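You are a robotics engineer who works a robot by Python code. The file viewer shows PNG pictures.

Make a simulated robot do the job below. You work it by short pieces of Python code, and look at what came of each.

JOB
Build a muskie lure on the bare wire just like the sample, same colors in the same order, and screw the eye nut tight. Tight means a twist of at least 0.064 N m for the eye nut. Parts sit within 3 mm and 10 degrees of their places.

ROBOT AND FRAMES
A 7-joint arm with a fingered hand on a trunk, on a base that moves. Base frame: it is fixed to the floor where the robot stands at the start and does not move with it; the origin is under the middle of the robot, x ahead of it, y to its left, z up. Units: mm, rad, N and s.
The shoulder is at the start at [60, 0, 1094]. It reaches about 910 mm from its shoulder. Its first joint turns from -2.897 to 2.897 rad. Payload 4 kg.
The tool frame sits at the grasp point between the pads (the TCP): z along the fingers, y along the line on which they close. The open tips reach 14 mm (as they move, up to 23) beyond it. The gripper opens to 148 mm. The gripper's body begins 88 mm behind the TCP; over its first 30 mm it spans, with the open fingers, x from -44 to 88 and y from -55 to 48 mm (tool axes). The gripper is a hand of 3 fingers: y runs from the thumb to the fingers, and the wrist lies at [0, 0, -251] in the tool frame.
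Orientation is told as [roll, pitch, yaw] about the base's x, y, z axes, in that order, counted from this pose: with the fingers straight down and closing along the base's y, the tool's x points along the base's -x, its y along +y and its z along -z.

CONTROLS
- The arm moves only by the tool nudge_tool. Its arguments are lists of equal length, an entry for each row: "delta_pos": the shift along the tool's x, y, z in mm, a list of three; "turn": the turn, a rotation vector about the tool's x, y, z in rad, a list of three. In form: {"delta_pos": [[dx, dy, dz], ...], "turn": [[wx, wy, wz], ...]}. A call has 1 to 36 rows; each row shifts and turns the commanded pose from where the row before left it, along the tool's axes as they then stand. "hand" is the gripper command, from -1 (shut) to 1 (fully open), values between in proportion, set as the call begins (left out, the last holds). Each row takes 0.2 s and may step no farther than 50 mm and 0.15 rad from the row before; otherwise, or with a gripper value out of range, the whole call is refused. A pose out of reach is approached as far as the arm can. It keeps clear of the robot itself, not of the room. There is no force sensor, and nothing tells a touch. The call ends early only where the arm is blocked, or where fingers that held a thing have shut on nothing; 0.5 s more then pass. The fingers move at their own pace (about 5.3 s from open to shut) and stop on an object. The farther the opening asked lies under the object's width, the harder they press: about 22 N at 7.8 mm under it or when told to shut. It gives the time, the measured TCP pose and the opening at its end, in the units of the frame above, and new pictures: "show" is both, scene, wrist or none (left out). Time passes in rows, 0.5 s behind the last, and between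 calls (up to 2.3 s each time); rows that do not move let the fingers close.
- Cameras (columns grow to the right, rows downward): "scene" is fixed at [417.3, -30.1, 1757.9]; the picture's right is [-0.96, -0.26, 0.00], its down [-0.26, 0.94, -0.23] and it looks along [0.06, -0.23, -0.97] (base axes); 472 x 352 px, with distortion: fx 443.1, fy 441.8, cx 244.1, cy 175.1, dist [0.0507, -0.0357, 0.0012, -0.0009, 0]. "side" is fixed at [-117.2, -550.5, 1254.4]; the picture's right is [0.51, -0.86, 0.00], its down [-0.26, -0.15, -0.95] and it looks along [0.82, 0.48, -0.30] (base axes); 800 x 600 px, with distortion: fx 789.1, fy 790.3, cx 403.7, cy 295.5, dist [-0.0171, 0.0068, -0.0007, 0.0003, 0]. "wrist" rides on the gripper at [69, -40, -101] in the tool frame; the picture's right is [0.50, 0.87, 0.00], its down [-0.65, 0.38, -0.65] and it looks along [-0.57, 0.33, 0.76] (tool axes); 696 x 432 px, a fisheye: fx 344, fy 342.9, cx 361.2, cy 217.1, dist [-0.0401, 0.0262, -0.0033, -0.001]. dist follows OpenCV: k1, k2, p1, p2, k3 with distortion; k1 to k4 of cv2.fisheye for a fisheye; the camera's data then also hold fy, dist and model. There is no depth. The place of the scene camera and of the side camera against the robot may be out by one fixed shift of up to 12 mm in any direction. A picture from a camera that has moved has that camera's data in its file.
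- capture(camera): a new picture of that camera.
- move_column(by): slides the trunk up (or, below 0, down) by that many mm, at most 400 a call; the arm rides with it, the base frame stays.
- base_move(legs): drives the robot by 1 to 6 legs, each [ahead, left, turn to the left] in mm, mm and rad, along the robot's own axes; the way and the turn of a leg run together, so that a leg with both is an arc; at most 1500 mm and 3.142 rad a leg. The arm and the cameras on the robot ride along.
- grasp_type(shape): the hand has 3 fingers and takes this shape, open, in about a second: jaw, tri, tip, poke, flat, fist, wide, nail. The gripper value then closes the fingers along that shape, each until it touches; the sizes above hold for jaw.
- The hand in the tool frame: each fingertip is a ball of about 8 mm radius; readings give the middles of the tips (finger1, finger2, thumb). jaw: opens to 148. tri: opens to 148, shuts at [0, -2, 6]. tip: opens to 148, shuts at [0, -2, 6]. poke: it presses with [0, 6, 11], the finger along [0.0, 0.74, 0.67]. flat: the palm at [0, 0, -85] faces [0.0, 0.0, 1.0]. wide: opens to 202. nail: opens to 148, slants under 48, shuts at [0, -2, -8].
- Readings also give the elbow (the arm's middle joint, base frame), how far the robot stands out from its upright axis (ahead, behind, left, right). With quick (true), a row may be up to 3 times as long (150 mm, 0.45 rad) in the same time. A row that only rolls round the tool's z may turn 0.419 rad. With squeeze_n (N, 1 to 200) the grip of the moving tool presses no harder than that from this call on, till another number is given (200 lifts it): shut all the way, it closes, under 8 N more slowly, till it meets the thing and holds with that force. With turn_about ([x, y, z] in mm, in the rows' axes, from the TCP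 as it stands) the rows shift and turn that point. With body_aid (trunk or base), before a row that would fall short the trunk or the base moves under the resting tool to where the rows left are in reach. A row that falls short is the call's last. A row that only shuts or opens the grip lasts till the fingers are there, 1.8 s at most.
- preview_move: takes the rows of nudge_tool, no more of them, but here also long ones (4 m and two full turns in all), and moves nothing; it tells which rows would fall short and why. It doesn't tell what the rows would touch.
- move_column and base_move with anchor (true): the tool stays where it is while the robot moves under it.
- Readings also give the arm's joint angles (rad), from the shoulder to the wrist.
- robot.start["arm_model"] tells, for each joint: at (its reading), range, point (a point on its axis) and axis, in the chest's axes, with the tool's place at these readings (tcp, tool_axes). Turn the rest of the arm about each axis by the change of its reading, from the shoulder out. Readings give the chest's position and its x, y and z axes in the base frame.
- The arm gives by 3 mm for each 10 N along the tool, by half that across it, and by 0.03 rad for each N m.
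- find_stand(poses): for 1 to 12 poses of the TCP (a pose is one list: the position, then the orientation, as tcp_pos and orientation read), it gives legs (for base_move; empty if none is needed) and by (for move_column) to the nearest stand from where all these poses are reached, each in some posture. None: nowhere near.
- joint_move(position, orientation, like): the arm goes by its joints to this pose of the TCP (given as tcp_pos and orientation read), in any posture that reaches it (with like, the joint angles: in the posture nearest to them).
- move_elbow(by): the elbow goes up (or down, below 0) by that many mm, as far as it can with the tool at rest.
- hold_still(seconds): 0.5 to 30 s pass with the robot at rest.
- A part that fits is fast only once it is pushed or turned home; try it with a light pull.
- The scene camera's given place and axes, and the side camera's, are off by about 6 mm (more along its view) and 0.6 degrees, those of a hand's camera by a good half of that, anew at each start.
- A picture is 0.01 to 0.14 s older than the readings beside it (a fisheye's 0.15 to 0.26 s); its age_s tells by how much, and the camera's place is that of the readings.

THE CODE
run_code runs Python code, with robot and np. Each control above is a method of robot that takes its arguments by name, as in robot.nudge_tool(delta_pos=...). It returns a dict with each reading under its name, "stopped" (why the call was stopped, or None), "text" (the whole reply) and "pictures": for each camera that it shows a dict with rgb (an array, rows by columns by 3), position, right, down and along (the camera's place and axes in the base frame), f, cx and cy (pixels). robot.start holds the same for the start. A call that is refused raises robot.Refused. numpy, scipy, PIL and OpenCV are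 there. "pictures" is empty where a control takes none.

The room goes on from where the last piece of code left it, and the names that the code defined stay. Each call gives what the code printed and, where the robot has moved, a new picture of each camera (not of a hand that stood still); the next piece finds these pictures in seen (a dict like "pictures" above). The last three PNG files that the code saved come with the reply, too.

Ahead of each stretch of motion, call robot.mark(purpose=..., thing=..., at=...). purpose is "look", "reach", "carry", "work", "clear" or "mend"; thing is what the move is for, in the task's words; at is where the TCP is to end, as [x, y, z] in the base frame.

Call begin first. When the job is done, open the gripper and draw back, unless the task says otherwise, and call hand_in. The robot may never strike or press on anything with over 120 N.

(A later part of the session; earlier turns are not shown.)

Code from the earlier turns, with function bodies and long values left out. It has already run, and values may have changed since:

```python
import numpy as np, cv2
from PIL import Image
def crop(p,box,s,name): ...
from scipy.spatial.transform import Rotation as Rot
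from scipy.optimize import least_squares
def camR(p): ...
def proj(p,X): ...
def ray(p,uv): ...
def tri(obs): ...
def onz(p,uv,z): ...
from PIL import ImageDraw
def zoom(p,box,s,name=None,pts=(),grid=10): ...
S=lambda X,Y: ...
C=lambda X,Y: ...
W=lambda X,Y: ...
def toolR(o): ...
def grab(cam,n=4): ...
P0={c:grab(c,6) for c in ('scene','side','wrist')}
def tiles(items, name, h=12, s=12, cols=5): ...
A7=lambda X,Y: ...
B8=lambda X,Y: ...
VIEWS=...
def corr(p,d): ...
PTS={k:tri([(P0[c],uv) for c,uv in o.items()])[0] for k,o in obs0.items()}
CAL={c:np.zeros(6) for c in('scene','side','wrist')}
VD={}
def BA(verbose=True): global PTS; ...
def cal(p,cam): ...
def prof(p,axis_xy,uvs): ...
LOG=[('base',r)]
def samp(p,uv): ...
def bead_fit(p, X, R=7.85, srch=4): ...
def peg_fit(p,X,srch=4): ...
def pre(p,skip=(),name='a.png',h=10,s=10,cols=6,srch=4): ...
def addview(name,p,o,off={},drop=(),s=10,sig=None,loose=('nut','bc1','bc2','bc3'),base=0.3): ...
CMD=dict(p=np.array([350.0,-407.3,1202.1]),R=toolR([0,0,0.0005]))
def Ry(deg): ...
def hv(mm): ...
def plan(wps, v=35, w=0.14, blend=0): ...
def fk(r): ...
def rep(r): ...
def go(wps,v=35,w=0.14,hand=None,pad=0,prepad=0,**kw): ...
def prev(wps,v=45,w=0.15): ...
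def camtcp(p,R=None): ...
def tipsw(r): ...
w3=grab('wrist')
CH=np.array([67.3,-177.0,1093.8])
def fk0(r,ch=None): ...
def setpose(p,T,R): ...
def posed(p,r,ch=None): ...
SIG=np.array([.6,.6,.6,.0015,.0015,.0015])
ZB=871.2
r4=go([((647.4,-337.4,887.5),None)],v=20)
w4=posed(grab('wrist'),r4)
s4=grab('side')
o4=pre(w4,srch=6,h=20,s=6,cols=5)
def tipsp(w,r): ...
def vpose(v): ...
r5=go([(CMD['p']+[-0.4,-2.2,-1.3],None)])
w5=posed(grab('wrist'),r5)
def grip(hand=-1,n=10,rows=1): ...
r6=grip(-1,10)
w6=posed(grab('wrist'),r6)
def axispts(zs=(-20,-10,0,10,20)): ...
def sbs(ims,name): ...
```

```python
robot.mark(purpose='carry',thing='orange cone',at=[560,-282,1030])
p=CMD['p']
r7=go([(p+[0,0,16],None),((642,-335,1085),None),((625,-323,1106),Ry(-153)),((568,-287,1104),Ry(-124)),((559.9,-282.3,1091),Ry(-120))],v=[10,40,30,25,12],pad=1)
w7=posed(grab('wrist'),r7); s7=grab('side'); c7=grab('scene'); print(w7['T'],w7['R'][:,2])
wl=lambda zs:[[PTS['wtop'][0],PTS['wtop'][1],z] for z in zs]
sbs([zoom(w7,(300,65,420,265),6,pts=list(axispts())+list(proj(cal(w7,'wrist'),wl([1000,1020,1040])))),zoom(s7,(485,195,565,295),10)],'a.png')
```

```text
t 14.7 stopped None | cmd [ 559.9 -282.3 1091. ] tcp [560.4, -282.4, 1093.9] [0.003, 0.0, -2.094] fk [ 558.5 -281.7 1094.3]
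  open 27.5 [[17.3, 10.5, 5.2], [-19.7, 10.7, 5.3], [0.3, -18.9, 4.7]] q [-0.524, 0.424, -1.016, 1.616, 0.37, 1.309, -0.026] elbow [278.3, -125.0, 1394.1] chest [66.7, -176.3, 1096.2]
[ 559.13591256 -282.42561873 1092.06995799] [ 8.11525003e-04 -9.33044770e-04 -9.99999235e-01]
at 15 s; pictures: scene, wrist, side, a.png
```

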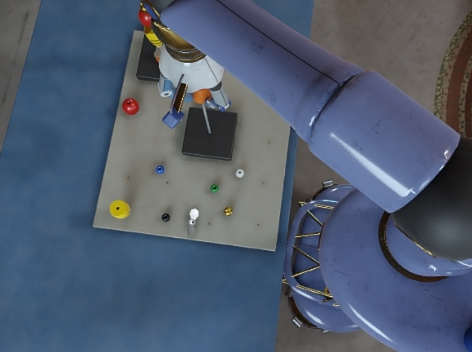

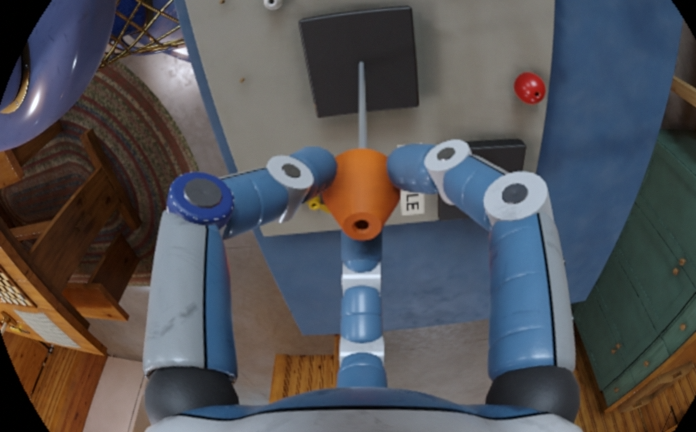

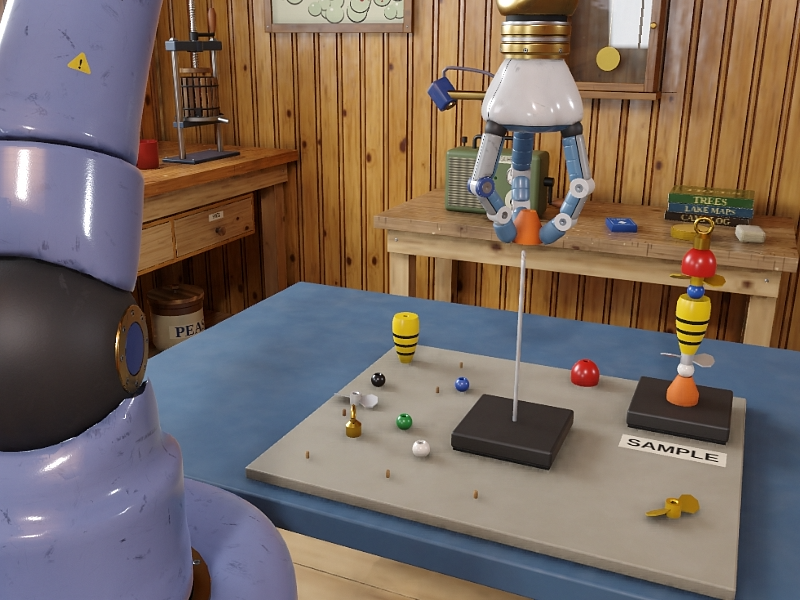

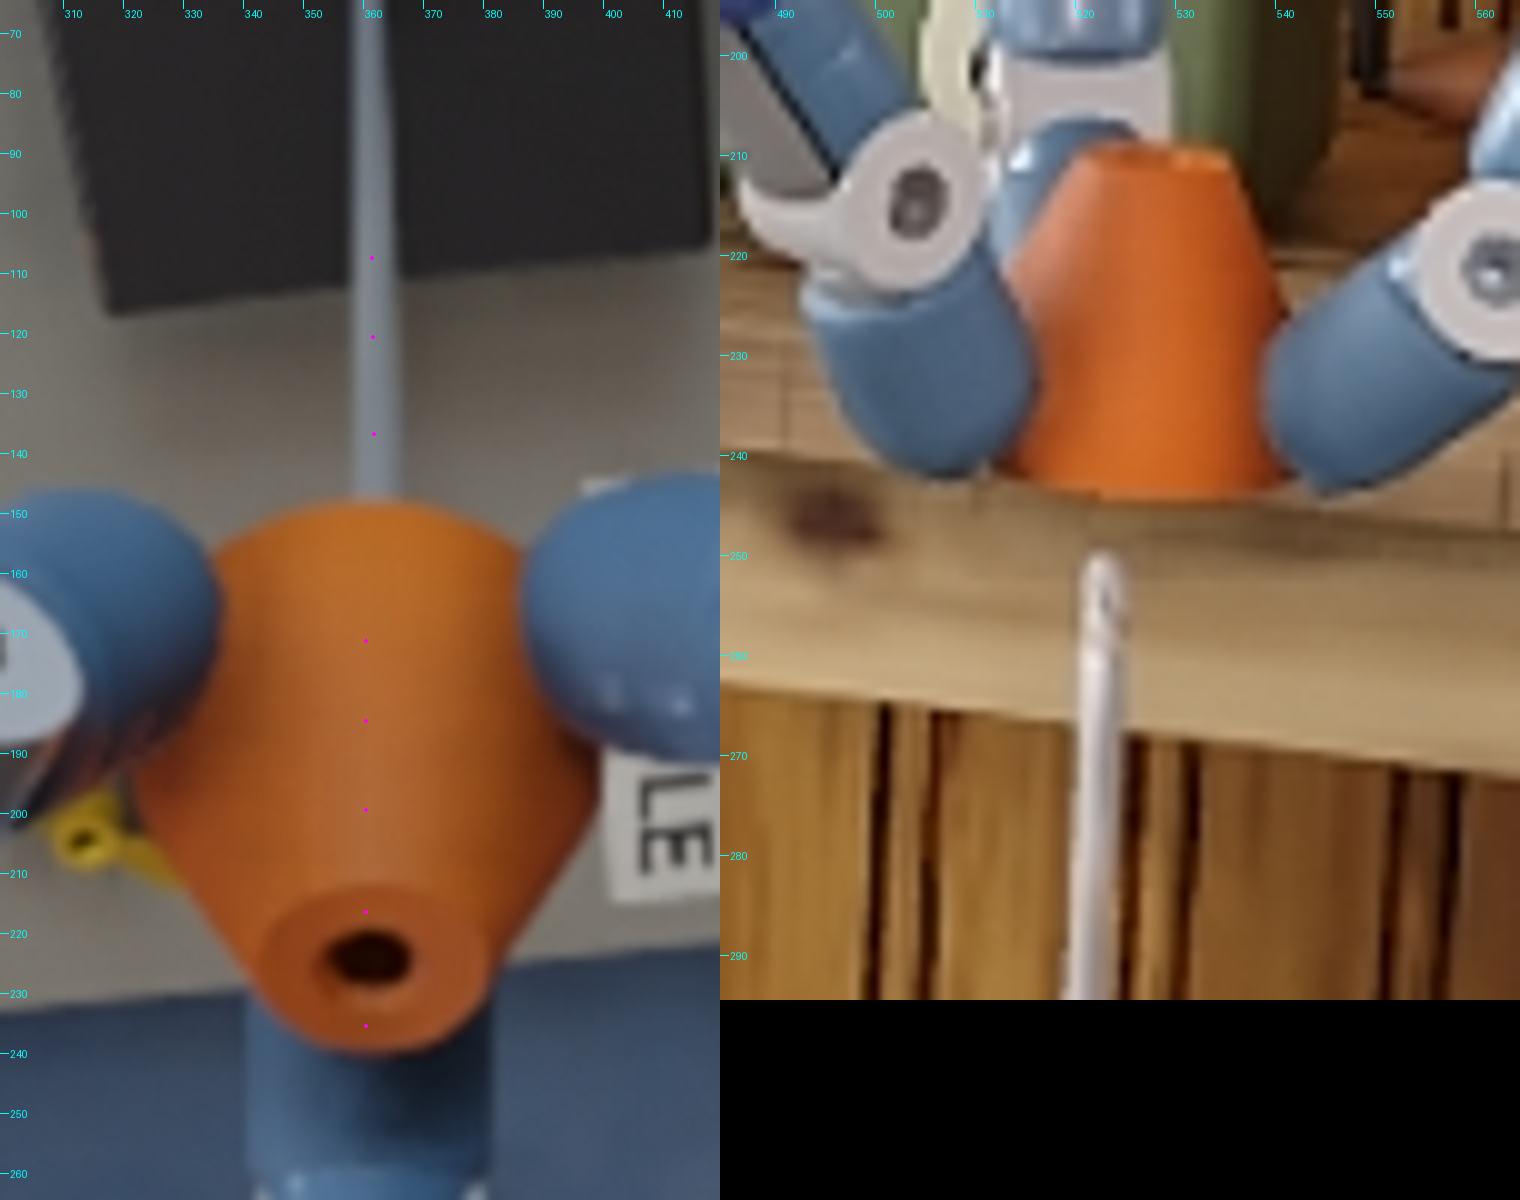

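```python
def posed(p,r,ch=None):
    if ch is None: ch=np.array([CH[0],CH[1],r['chest position'][2]+.1])
    T,R=fk0(r,ch); T=.6*T+.2*np.array(r['tcp_pos'])+.2*camtcp(p)[0]; q=setpose(p,T,R); q['r']=r; return q
def rays(p,uv):
    uv=np.atleast_2d(uv); d=np.array(p['dist'],float)
    if p['model']=='fisheye':
        xd=(uv[:,0]-p['cx'])/p['f']; yd=(uv[:,1]-p['cy'])/p['fy']; td=np.hypot(xd,yd)+1e-12; th=td
        for i in range(15): th=td/(1+d[0]*th**2+d[1]*th**4+d[2]*th**6+d[3]*th**8)
        v=np.stack([np.sin(th)*xd/td,np.sin(th)*yd/td,np.cos(th)],1)
    else:
        K=np.array([[p['f'],0,p['cx']],[0,p['fy'],p['cy']],[0,0,1]]); n=cv2.undistortPoints(uv[None].astype(float),K,d).reshape(-1,2)
        v=np.c_[n,np.ones(len(n))]; v/=np.linalg.norm(v,axis=1)[:,None]
    return v@camR(p)
def dens(pr,step=1.0):
    pr=np.array(pr,float); out=[]
    for a,b in zip(pr[:-1],pr[1:]):
        n=max(1,int(np.linalg.norm(b-a)/step)); out+=[a+(b-a)*i/n for i in range(n)]
    return np.array(out+[pr[-1]])
zb=np.linspace(-7.2,7.2,19)
PROF=dict(cone=[(16,0),(15.6,8.3),(12,17.9),(7,27.6)],bead=[(np.sqrt(64-z*z),z+7.2) for z in zb],hub=[(6,0),(6,12)],
 body=[(6.8,0),(11,12),(14.5,25),(16.4,36.6),(17,48),(16.5,54),(14.8,60)],head=[(16.2,0),(16.3,5),(16,10),(15,15),(13.3,19),(11,22.6),(8,25.5),(5,26.8)],nut=[(7.9,0),(7.9,10.5),(3,16)])
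def frame(t): return Rot.from_rotvec([-t[1],t[0],0]).as_matrix()   # axis leans to +x by t0, to +y by t1
ANG=np.linspace(0,2*np.pi,180,endpoint=False)
def cloud(pr): 
    pr=np.array(pr,float); return np.concatenate([np.c_[r*np.cos(ANG),r*np.sin(ANG),np.full(len(ANG),z)] for r,z in pr])
def silh(p,loc,B,t,step):
    X=B+loc@frame(t).T; uv=proj(p,X); h=cv2.convexHull(uv.astype(np.float32),returnPoints=False).ravel(); h=np.r_[h,h[0]]
    L=np.r_[0,np.cumsum(np.linalg.norm(np.diff(uv[h],axis=0),axis=1))]; s=np.arange(0,L[-1],step)
    it=lambda A,s:np.stack([np.interp(s%L[-1],L,A[:,k]) for k in range(A.shape[1])],1)
    U=it(uv[h],s); tg=it(uv[h],s+.7)-it(uv[h],s-.7); n=np.c_[tg[:,1],-tg[:,0]]; n/=np.linalg.norm(n,axis=1)[:,None]
    if ((U-U.mean(0))*n).sum()<0: n=-n
    return U,n,it(loc[h],s)
def fingerballs(w):
    out=[]
    for tp in w['r']['fingertips']:
        tp=np.array(tp); rr=np.hypot(*tp[:2]); e=np.r_[tp[:2]/rr,0]; z=np.array([0,0,1.])
        ch=[tp,tp+17*e-13.5*z,tp+32*e-47*z,38*e-95*z]
        for a,b in zip(ch[:-1],ch[1:]): out+=[a+(b-a)*k for k in np.linspace(0,1,8)]
    return w['T']+np.array(out)@w['R'].T
def visible(p,X,balls,rad=10.5):
    o=p['position']; d=X-o; L=np.linalg.norm(d,axis=1); d/=L[:,None]; b=balls-o; tt=d@b.T
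    dist=np.sqrt(np.maximum((b**2).sum(1)[None]-tt**2,0)); return ~((dist<rad)&(tt<L[:,None]+4)).any(1)
def edges(p,U,n,rng,minc=22):
    s=np.arange(-rng-1.5,rng+1.51,.1); I=samp(p,U[:,None]+s[None,:,None]*n[:,None]); k=8
    g=np.linalg.norm(I[:,2*k:]-I[:,:-2*k],axis=-1); sg=s[k:-k]; g2=g*np.exp(-.5*(sg/(rng*1.2))**2)*(np.abs(sg)<=rng); i=g2.argmax(1)
    off=[]
    for j,ii in enumerate(i):
        a,b=max(ii-7,0),ii+8; w=np.maximum(g[j,a:b]-.75*g[j,ii],0)+1e-9; off.append((w*sg[a:b]).sum()/w.sum())
    off=np.array(off); return U+off[:,None]*n, g[np.arange(len(i)),i]>minc
WIRE=PTS['wtop'][:2].copy(); ZT=1067.3
def wire_edges(p,zs,rng=3):
    o=p['position']; d=WIRE-o[:2]; d/=np.linalg.norm(d); l=np.array([-d[1],d[0],0]); X=np.c_[np.tile(WIRE,(len(zs),1)),zs]
    a,b=proj(p,X+2*l),proj(p,X-2*l); n=(a-b)/np.linalg.norm(a-b,axis=1)[:,None]
    sh=np.arange(-rng,rng+.01,.25); scs=[(np.sqrt(np.linalg.norm(samp(p,a+n*(s+.8))-samp(p,a+n*(s-.8)),axis=1))+np.sqrt(np.linalg.norm(samp(p,b+n*(s+.8))-samp(p,b+n*(s-.8)),axis=1))).mean() for s in sh]; s=sh[np.argmax(scs)]
    ea,ka=edges(p,a+n*s,n,1.2,8); eb,kb=edges(p,b+n*s,-n,1.2,8); k=ka&kb
    return ((ea+eb)/2)[k],n[k],zs[k]
def fitpart(kind,w,s,B0,t0=(0,0),tsig=.05,wz=None,sz=None,name='a.png',keep=None,extra=(),rngs=(4,2.5,1.5),use=('w','s'),zoomk=1):
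    loc=cloud(PROF[kind]); S_=cal(s,'side'); x=np.r_[B0,t0,np.zeros(6),0,0,0,0]; balls=fingerballs(w)
    cams=lambda x:dict(w=corr(w,CAL['wrist']+x[5:11]),s=S_)
    WE={}
    if wz is not None: WE['w']=wire_edges(cams(x)['w'],np.arange(wz[0],wz[1],2.))
    if sz is not None: WE['s']=wire_edges(S_,np.arange(sz[0],sz[1],1.),1.5)
    for rng in rngs:
        E={}
        for c,p in cams(x).items():
            if c not in use: continue
            U,n,Lc=silh(p,loc,x[:3],x[3:5],2.5 if c=='w' else 1.2); e,ok=edges(p,U,n,rng if c=='w' else max(rng*.6,1.2)); ok&=visible(p,x[:3]+Lc@frame(x[3:5]).T,balls)
            if keep: ok&=keep(c,U,n,Lc)
            E[c]=(e[ok],n[ok],Lc[ok])
        def f(x):
            r=[]; cs=cams(x)
            for c,(e,n,Lc) in E.items(): r.append((((proj(cs[c],x[:3]+Lc@frame(x[3:5]).T)-e)*n).sum(1)+x[13 if c=='w' else 14])/.4) if len(e) else None
            for c,(e,n,z) in WE.items(): r.append(((proj(cs[c],np.c_[np.tile(WIRE+x[11:13],(len(z),1)),z])-e)*n).sum(1)/.5)
            for c,l,uv,sg in extra: r.append((proj(cs[c],x[:3]+frame(x[3:5])@np.array(l,float))[0]-uv)/sg)
            r+=[(x[3:5]-t0)/tsig,x[5:11]/np.array([1,1,1,.002,.002,.002]),x[11:13]/.3,x[13:15]/.4,(x[:3]-B0)/10]
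            return np.concatenate(r)
        so=least_squares(f,x,loss='cauchy',f_scale=2 if rng>2 else 1.5,x_scale='jac'); x=so.x
    sd=np.sqrt(np.diag(np.linalg.pinv(so.jac.T@so.jac))); ims=[]
    H=PROF[kind][-1][1]
    for c,p in cams(x).items():
        U,n,Lc=silh(p,loc,x[:3],x[3:5],1.); m=U.mean(0); hw=int(max(np.ptp(U,axis=0))*.5*zoomk+(22 if c=='w' else 14)); sc=max(3,700//(2*hw)); box=(int(m[0])-hw,int(m[1])-hw,int(m[0])+hw,int(m[1])+hw)
        im=zoom(p,box,sc,pts=(list(E[c][0]) if c in E else [])+(list(WE[c][0]) if c in WE else [])); d=ImageDraw.Draw(im)
        top=proj(p,x[:3]+np.c_[3.3*np.cos(ANG[::6]),3.3*np.sin(ANG[::6]),np.full(30,H)]@frame(x[3:5]).T)
        for q in np.r_[U,top]: X=(q[0]-box[0]+.5)*sc;Y=(q[1]-box[1]+.5)*sc; d.rectangle([X-1,Y-1,X,Y],fill='lime')
        ims.append(im)
    sbs(ims,name); T,R=camtcp(corr(w,x[5:11]))
    print('n',{c:len(E[c][0]) for c in E},'base',x[:3].round(2),'+-',sd[:3].round(2),'tilt deg',np.degrees(x[3:5]).round(1),'+-',np.degrees(sd[3:5]).round(1),'bias',x[13:].round(2))
    print('  tcp',T.round(2),'base-tcp',(x[:3]-T).round(2),'wire',(WIRE+x[11:13]).round(2),'wire-base',(WIRE+x[11:13]-x[:2]).round(2),'gap',round(x[2]-ZT,1))
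    return dict(B=x[:3],t=x[3:5],T=T,R=R,d=WIRE+x[11:13]-x[:2])
w7=posed(grab('wrist'),r7)
F=fitpart('cone',w7,s7,w7['T']+[0,-2,-16.3],wz=(900,1044),sz=(1030,1060))
```

```text
n {'w': 63, 's': 60} base [ 559.34 -283.55 1076.92] +- [0.34 0.28 0.11] tilt deg [-0.3 -3.5] +- [0.4 0.7] bias [-0.09 -0.01]
  tcp [ 558.88 -282.17 1092.25] base-tcp [  0.46  -1.38 -15.33] wire [ 559.97 -282.47] wire-base [0.63 1.08] gap 9.6
at 15 s; pictures: a.png
```

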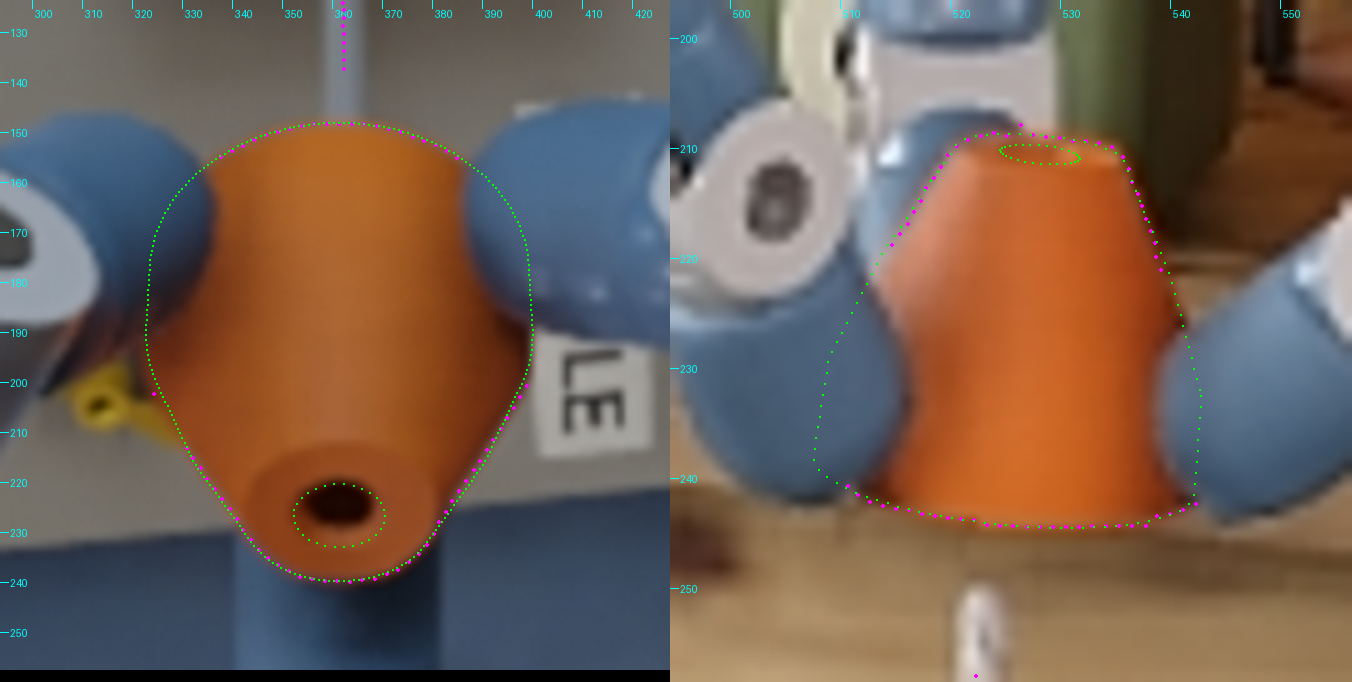

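```python
w5['r']=r5; w4['r']=r4
F0=fitpart('cone',w5,P0['side'],np.array([648,-340,871.1]),name='b.png')
```

```text
n {'w': 100, 's': 68} base [ 647.88 -340.47  871.12] +- [1.09 0.32 0.53] tilt deg [0.7 0.8] +- [0.4 0.4] bias [0.17 0.07]
  tcp [ 647.52 -339.35  887.  ] base-tcp [  0.35  -1.12 -15.88] wire [ 559.87 -282.1 ] wire-base [-88.    58.37] gap -196.2
at 15 s; pictures: b.png
```

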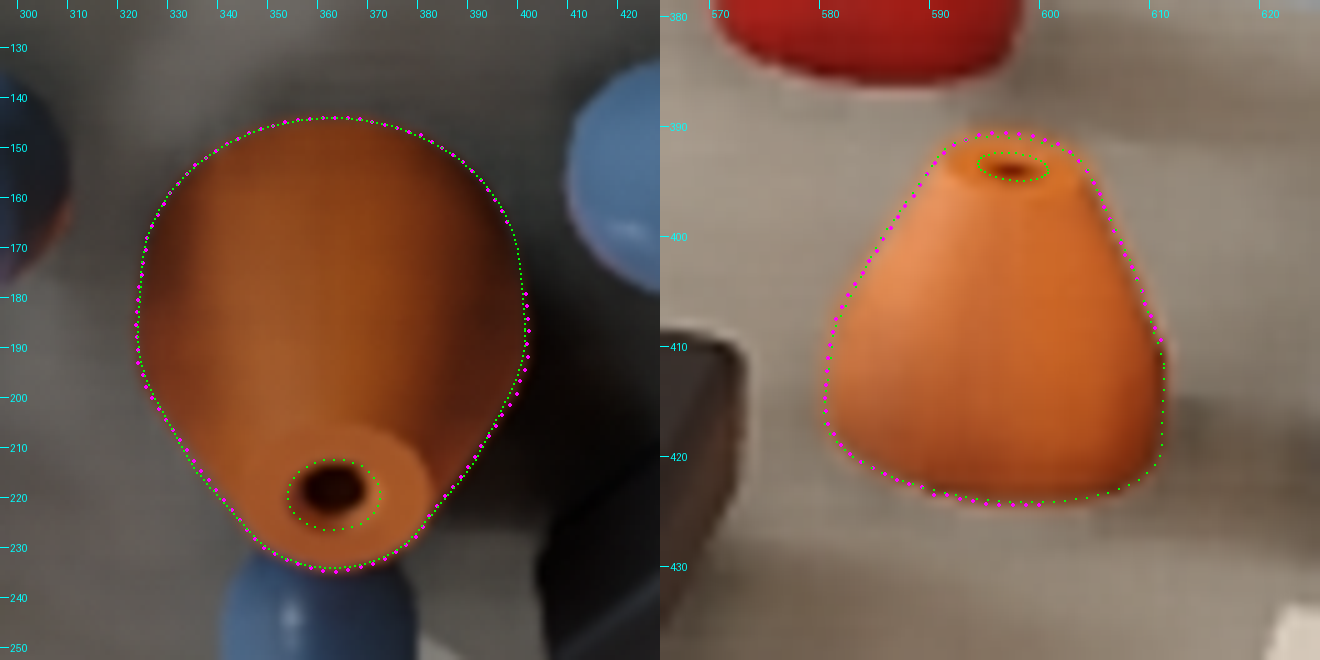

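```python
PROF['cone']=[(16,0),(15.85,8.3),(12.1,18),(7,28)]
F0=fitpart('cone',w5,P0['side'],np.array([648,-340,871.1]),name='b.png')
F=fitpart('cone',w7,s7,w7['T']+[0,-2,-16.3],wz=(900,1044),sz=(1030,1060))
```

```text
n {'w': 102, 's': 70} base [ 647.92 -340.39  870.97] +- [1.07 0.31 0.52] tilt deg [0.6 0.5] +- [0.3 0.4] bias [-0.03 -0.03]
  tcp [ 647.62 -339.24  887.25] base-tcp [  0.3   -1.15 -16.28] wire [ 559.87 -282.1 ] wire-base [-88.05  58.29] gap -196.3
n {'w': 63, 's': 62} base [ 559.34 -283.63 1076.74] +- [0.34 0.26 0.11] tilt deg [-0.3 -3.2] +- [0.4 0.6] bias [-0.2  -0.16]
  tcp [ 558.89 -282.02 1092.53] base-tcp [  0.45  -1.61 -15.79] wire [ 559.97 -282.47] wire-base [0.64 1.17] gap 9.4
at 15 s; pictures: b.png, a.png
```

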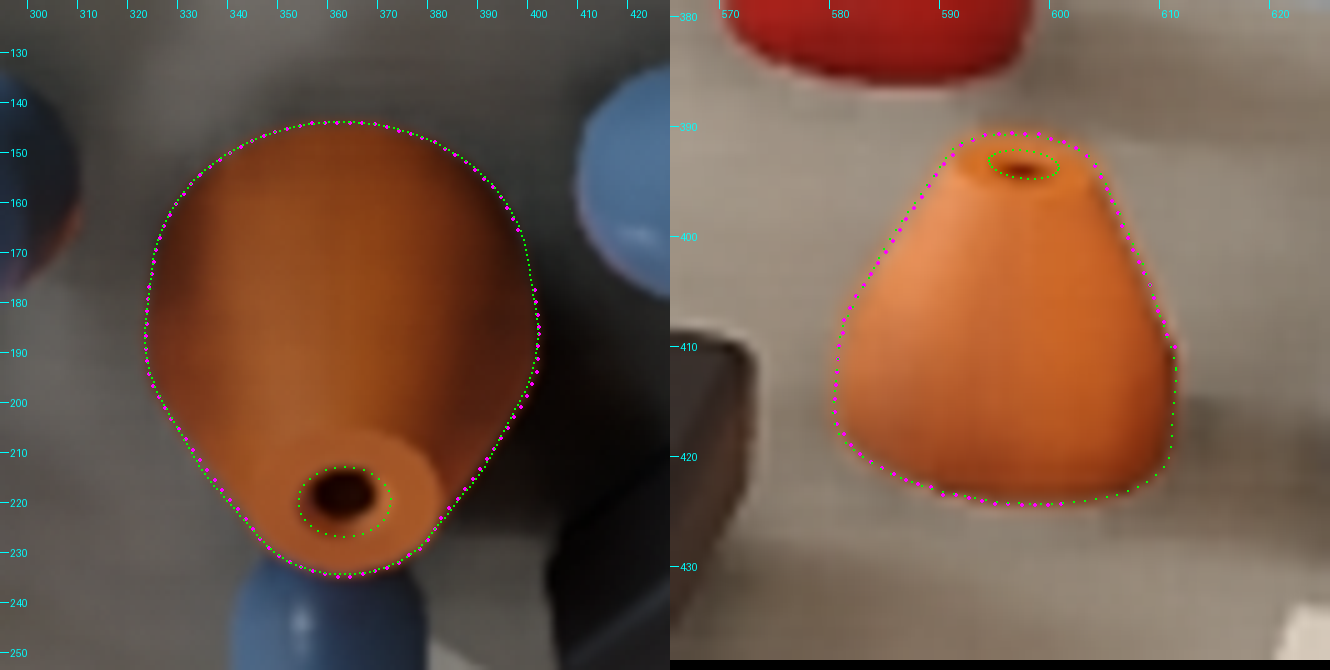

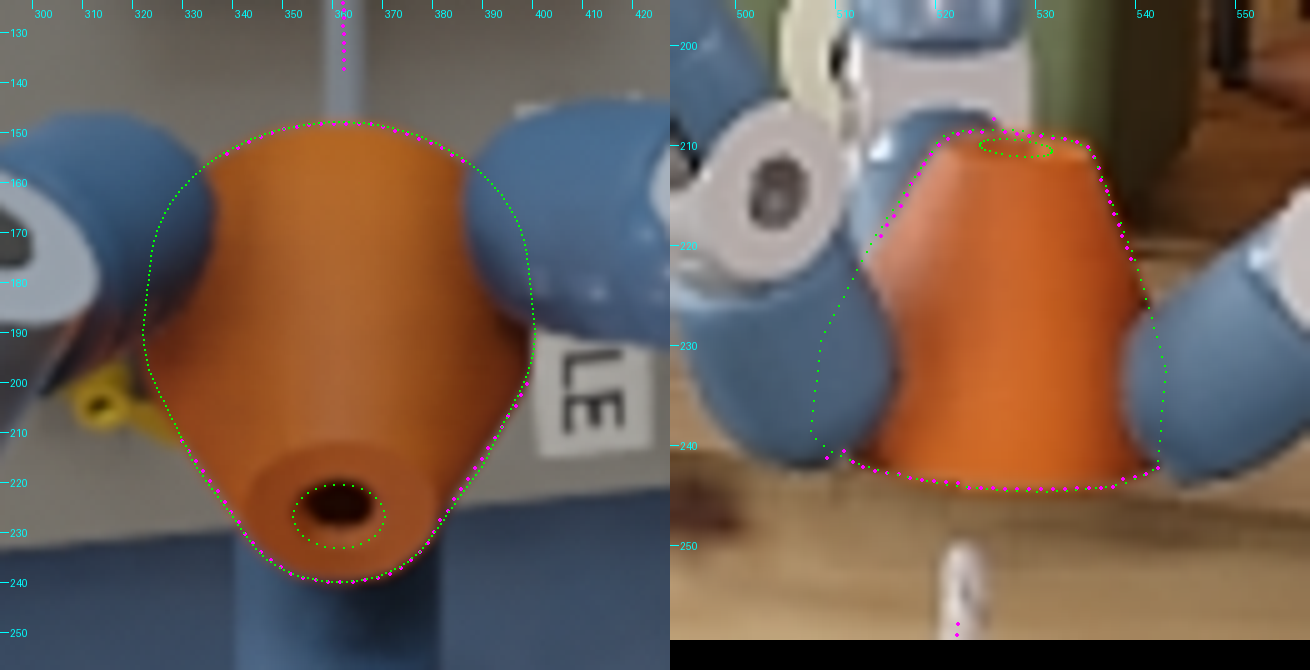

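```python
def align(F,gap,t=None,v=6,then=(),vthen=8):
    t=F['t'] if t is None else np.radians(t); M=frame(t).T
    Bn=np.r_[F['B'][:2]+F['d'],ZT+gap]; Tn=Bn+M@(F['T']-F['B']); p=CMD['p']+Tn-F['T']
    return go([(p,M@CMD['R'])]+[(p+[0,0,-d],None) for d in then],v=[v]+[vthen]*len(then),w=.04,pad=1)
def look(r): return posed(grab('wrist'),r),grab('side')
r8=align(F,2,t=(-.4,-3.4)); w8,s8=look(r8)
F=fitpart('cone',w8,s8,np.r_[WIRE,ZT+2],wz=(900,1036),sz=(1030,1058))
```

```text
t 15.7 stopped None | cmd [ 560.6 -280.2 1083.4] tcp [560.6, -279.2, 1084.7] [0.021, -0.054, -2.094] fk [ 560.2 -279.6 1085.9]
  open 27.5 [[17.3, 10.5, 5.2], [-19.7, 10.7, 5.3], [0.3, -18.9, 4.7]] q [-0.569, 0.438, -1.028, 1.635, 0.332, 1.269, 0.014] elbow [279.7, -114.5, 1391.1] chest [66.9, -176.3, 1096.2]
n {'w': 66, 's': 62} base [ 560.24 -282.24 1068.56] +- [0.33 0.25 0.11] tilt deg [1.  0.8] +- [0.4 0.6] bias [-0.03 -0.12]
  tcp [ 560.26 -279.49 1084.25] base-tcp [ -0.02  -2.74 -15.69] wire [ 559.94 -282.53] wire-base [-0.3  -0.29] gap 1.3
at 16 s; pictures: scene, wrist, side, a.png
```

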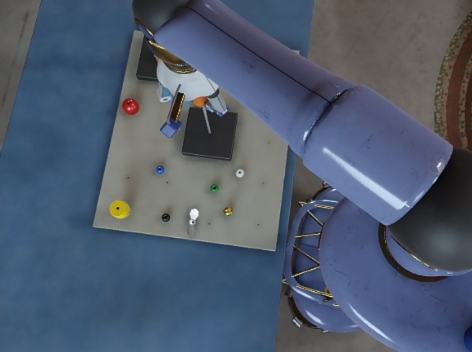

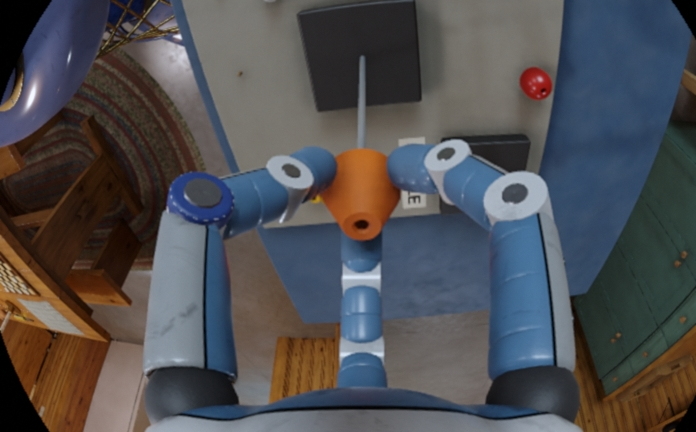

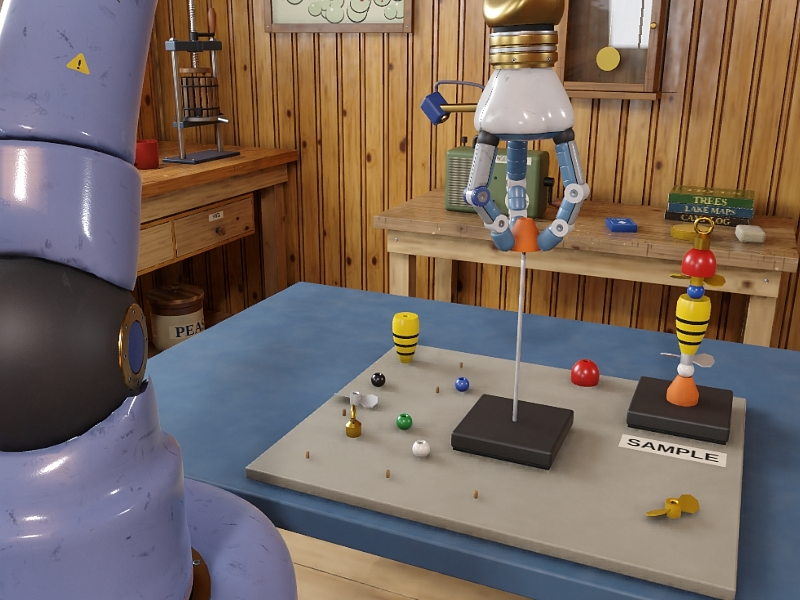

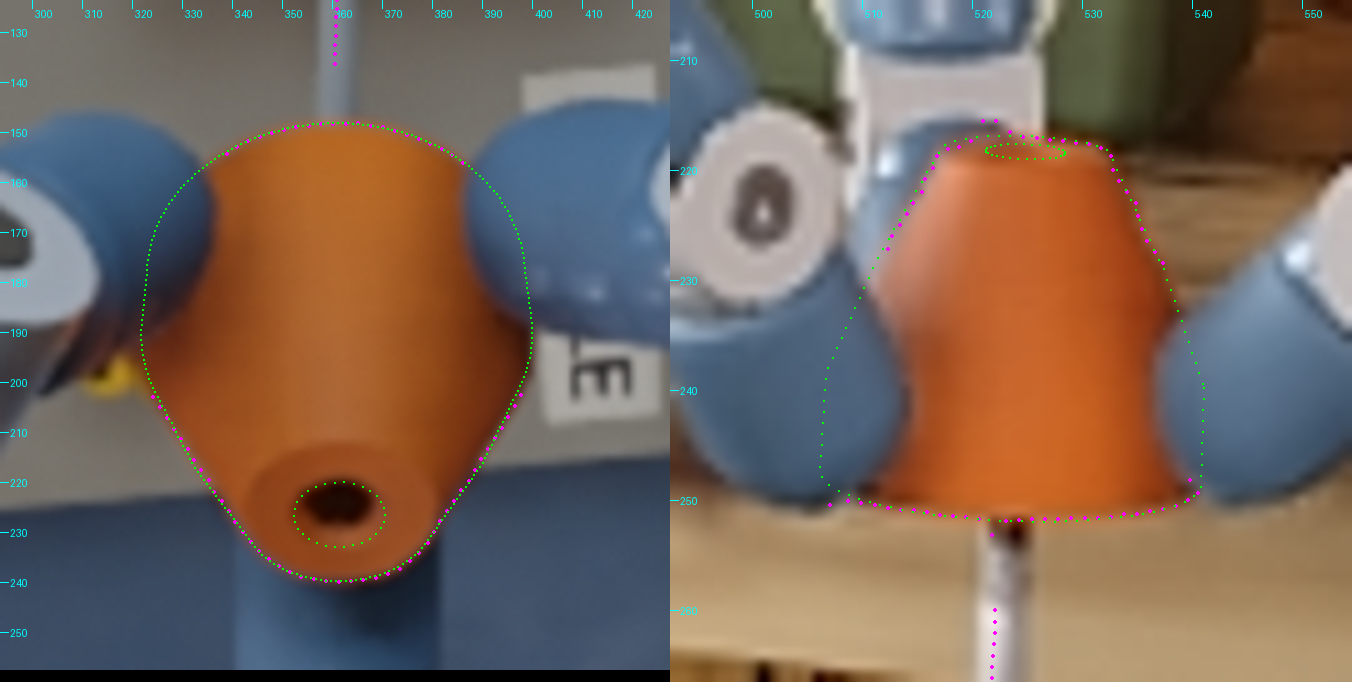

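```python
r9=align(F,-10,t=(.5,.3),v=3); w9,s9=look(r9)
F=fitpart('cone',w9,s9,np.r_[WIRE,ZT-10],wz=(900,1026),sz=(1020,1048))
```

```text
t 17.5 stopped None | cmd [ 560.2 -280.6 1072.2] tcp [560.4, -281.7, 1074.0] [0.028, -0.046, -2.094] fk [ 560.3 -280.2 1072.3]
  open 27.5 [[17.3, 10.5, 5.2], [-19.7, 10.7, 5.3], [-0.4, -20.2, 4.6]] q [-0.579, 0.449, -1.044, 1.665, 0.356, 1.237, -0.009] elbow [282.4, -113.5, 1387.0] chest [67.5, -176.2, 1092.8]
n {'w': 67, 's': 60} base [ 560.01 -283.01 1058.43] +- [0.36 0.26 0.12] tilt deg [-0.4  0.2] +- [0.4 0.6] bias [-0.41 -0.12]
  tcp [ 559.62 -281.39 1073.03] base-tcp [  0.39  -1.61 -14.6 ] wire [ 560.01 -282.79] wire-base [0.   0.22] gap -8.9
at 17 s; pictures: scene, wrist, side, a.png
```

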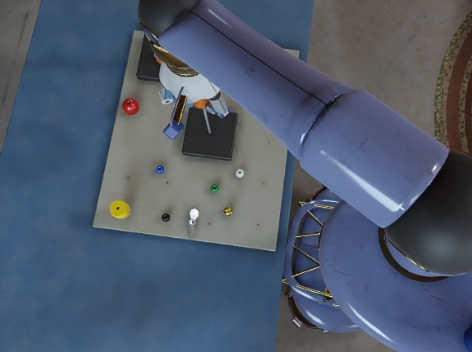

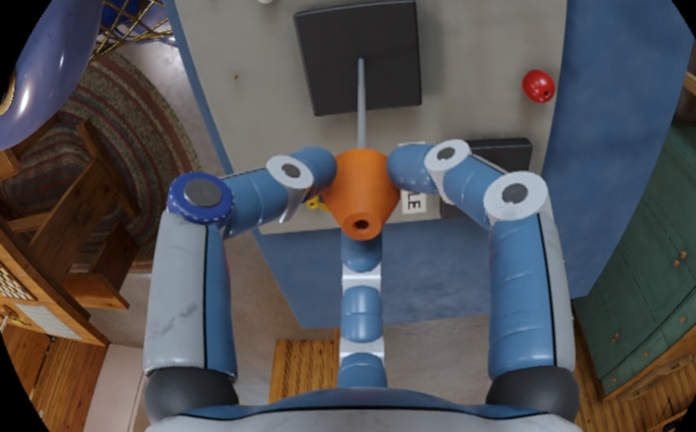

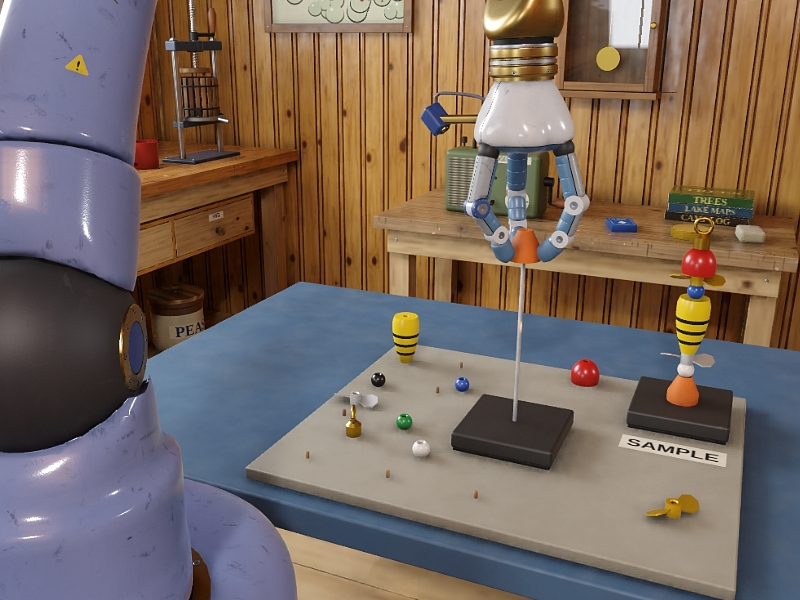

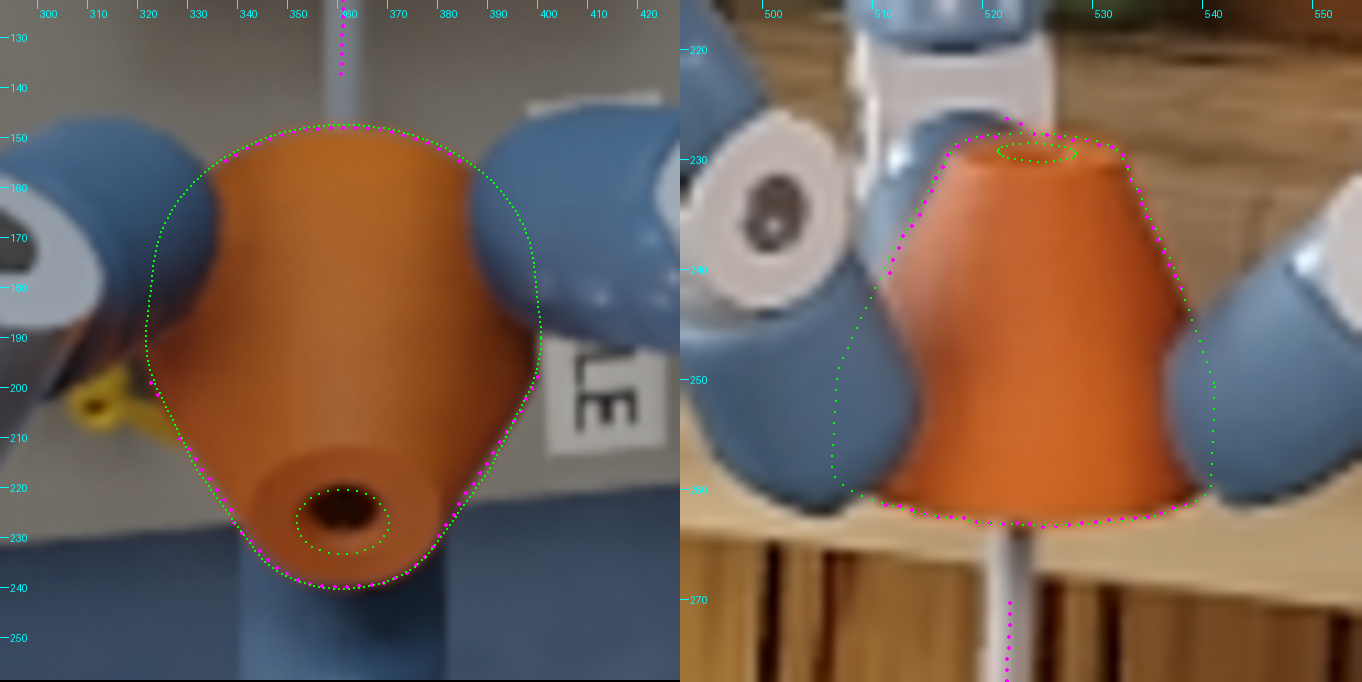

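```python
robot.mark(purpose='carry',thing='orange cone',at=[560,-281,1000])
r10=go([(CMD['p']+[0,0.2,-25],None),(CMD['p']+[0,0.2,-73],None)],v=[7,12],pad=1); w10,s10=look(r10)
F=fitpart('cone',w10,s10,np.r_[WIRE,ZT-82],wz=(900,950),sz=(1030,1060),zoomk=1.6)
```

```text
t 19.6 stopped None | cmd [ 560.2 -280.4  999.2] tcp [560.1, -279.5, 999.9] [0.027, -0.046, -2.095] fk [ 559.6 -280.5  999.5]
  open 26.1 [[17.3, 10.5, 5.2], [-17.9, 10.4, 4.4], [1.1, -20.6, 5.4]] q [-0.525, 0.524, -0.962, 1.796, 0.433, 1.049, -0.063] elbow [300.6, -108.9, 1376.1] chest [67.6, -176.2, 1092.9]
n {'w': 66, 's': 57} base [ 560.08 -283.12  985.36] +- [0.33 0.25 0.15] tilt deg [-0.1  1.8] +- [0.3 0.6] bias [-0.11 -0.04]
  tcp [ 559.57 -281.5  1000.11] base-tcp [  0.51  -1.62 -14.75] wire [ 559.97 -282.87] wire-base [-0.11  0.24] gap -81.9
at 20 s; pictures: scene, wrist, side, a.png
```

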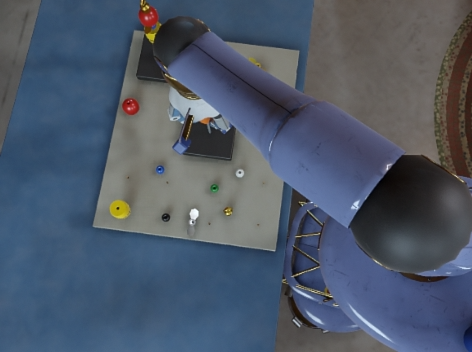

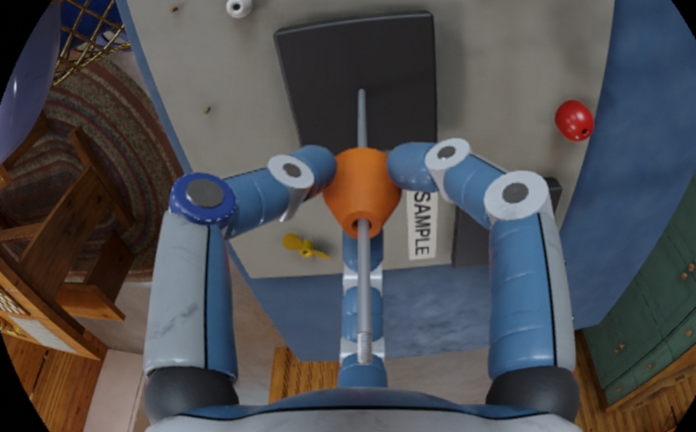

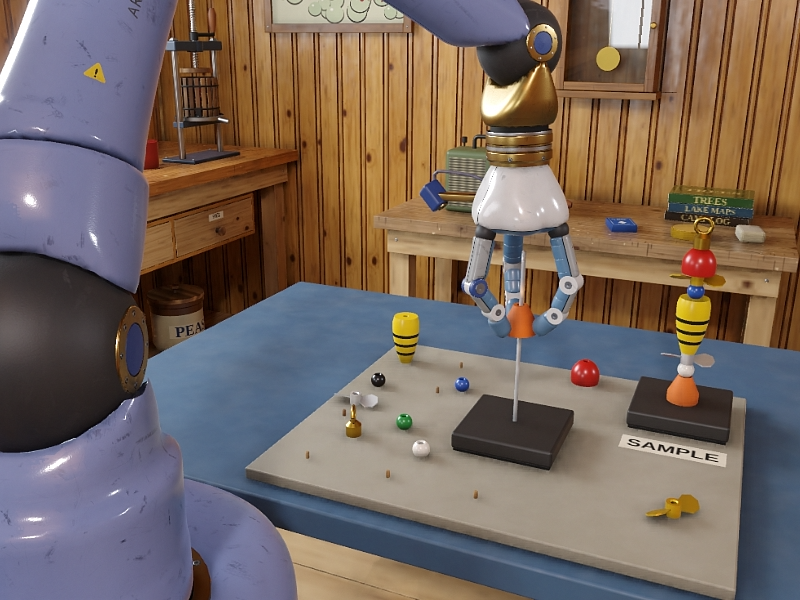

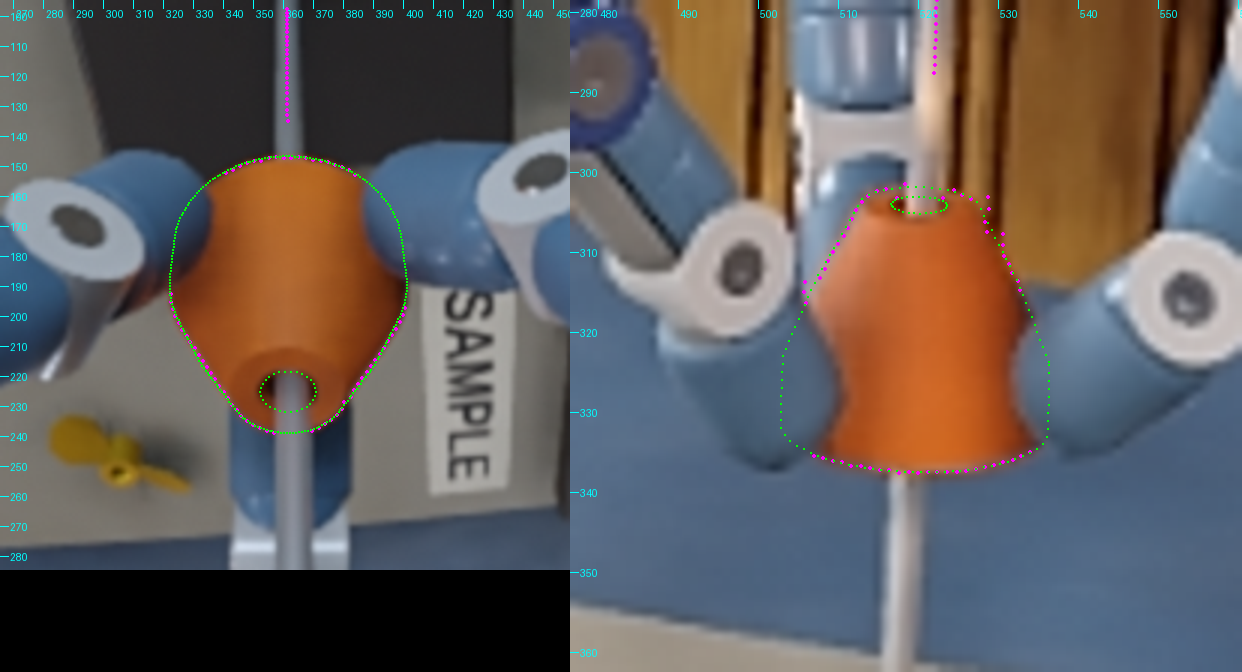

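```python
robot.mark(purpose='clear',thing='orange cone',at=[560,-281,1000])
r11=grip(hv(37),10)
s11=grab('side'); zoom(s11,(440,220,600,470),4,'a.png')
```

```text
t 20.8 stopped None | cmd [ 560.2 -280.4  999.2] tcp [559.1, -281.2, 999.1] [0.028, -0.047, -2.095] fk [ 559.  -281.3  998.6]
  open 35.7 [[22.0, 13.0, 6.6], [-22.3, 13.1, 6.3], [-0.2, -25.4, 6.2]] q [-0.525, 0.524, -0.962, 1.799, 0.433, 1.045, -0.063] elbow [299.9, -107.5, 1378.8] chest [67.4, -176.4, 1092.8]
at 21 s; pictures: scene, wrist, side, a.png
```

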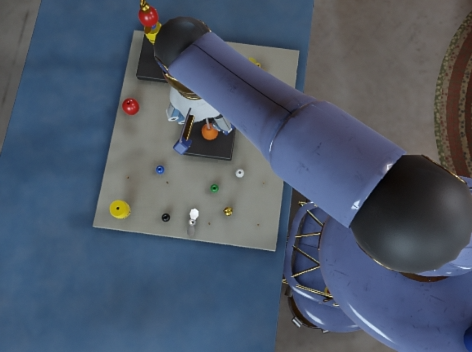

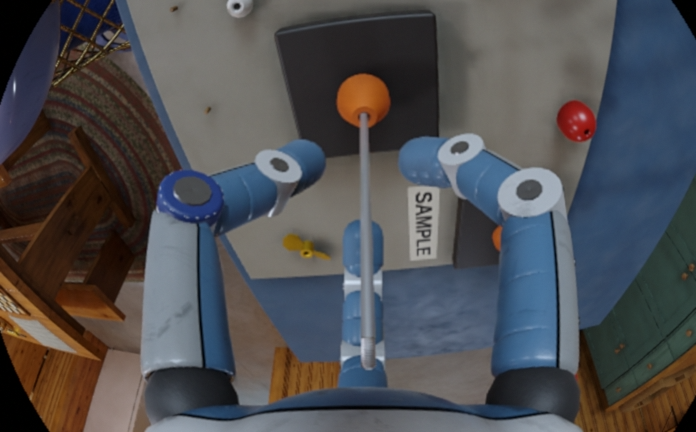

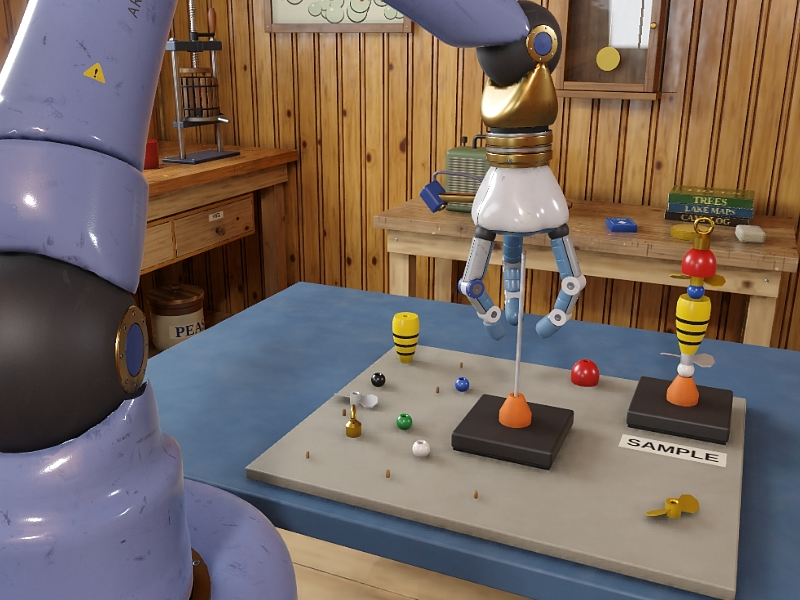

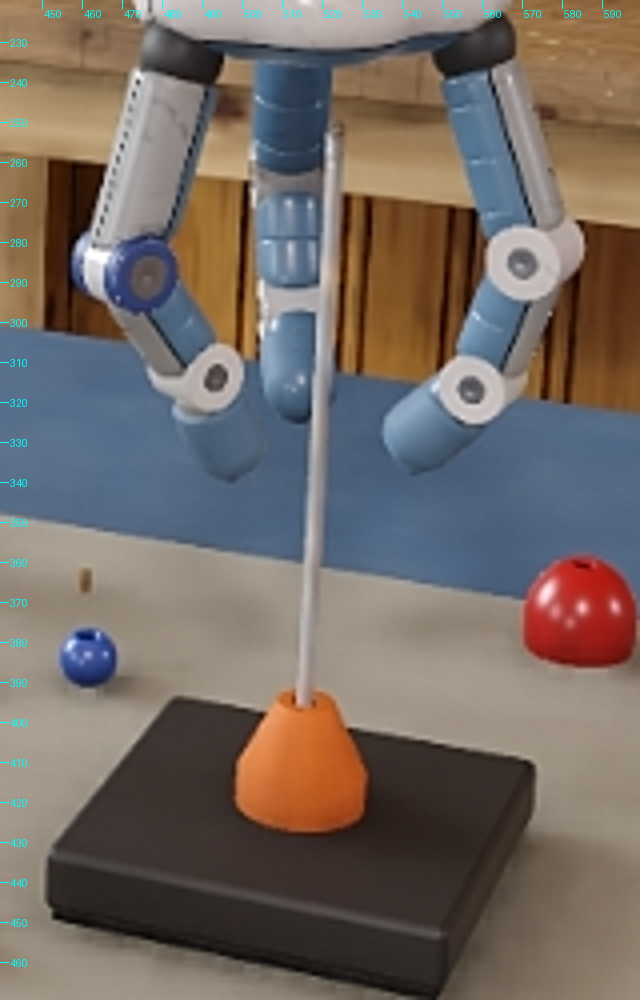

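```python
w11=posed(grab('wrist'),r11)
robot.mark(purpose='reach',thing='white bead',at=[482,-218,886])
p=CMD['p']
r12=go([(p+[-43,24.5,4],None),((482.3,-217.3,995),Ry(-124)),((482.3,-217.3,915),None),((482.3,-217.3,902),None)],v=[25,30,35,13],hand=hv(28),pad=1)
w12,s12=look(r12); print(w12['T'])
o11=pre(w11,srch=6,h=16,s=6,cols=6,skip=('otop',),name='a.png')
o12=pre(w12,srch=6,h=24,s=5,cols=5,skip=('otop',),name='b.png')
F=fitpart('bead',w12,P0['side'],np.r_[PTS['white'][:2],ZB],tsig=.01,name='c.png')
```

```text
t 23.0 stopped None | cmd [ 482.3 -217.3  902. ] tcp [482.4, -219.4, 904.3] [0.0, -0.002, -2.165] fk [ 482.  -218.8  903.5]
  open 28.9 [[19.0, 11.8, 6.1], [-18.2, 11.1, 6.2], [0.2, -22.0, 5.6]] q [-0.651, 0.485, -0.897, 2.208, 0.593, 0.707, -0.063] elbow [285.9, -90.5, 1380.7] chest [67.4, -176.2, 1092.9]
[ 481.7138158  -219.73624633  903.67909933]
n {'w': 43, 's': 44} base [ 481.78 -219.26  871.21] +- [0.83 0.47 0.53] tilt deg [-0. -0.] +- [0.6 0.6] bias [0.69 0.27]
  tcp [ 481.87 -220.1   903.63] base-tcp [ -0.09   0.85 -32.42] wire [ 559.87 -282.1 ] wire-base [ 78.09 -62.85] gap -196.1
at 23 s; pictures: scene, wrist, side, a.png, b.png, c.png
```

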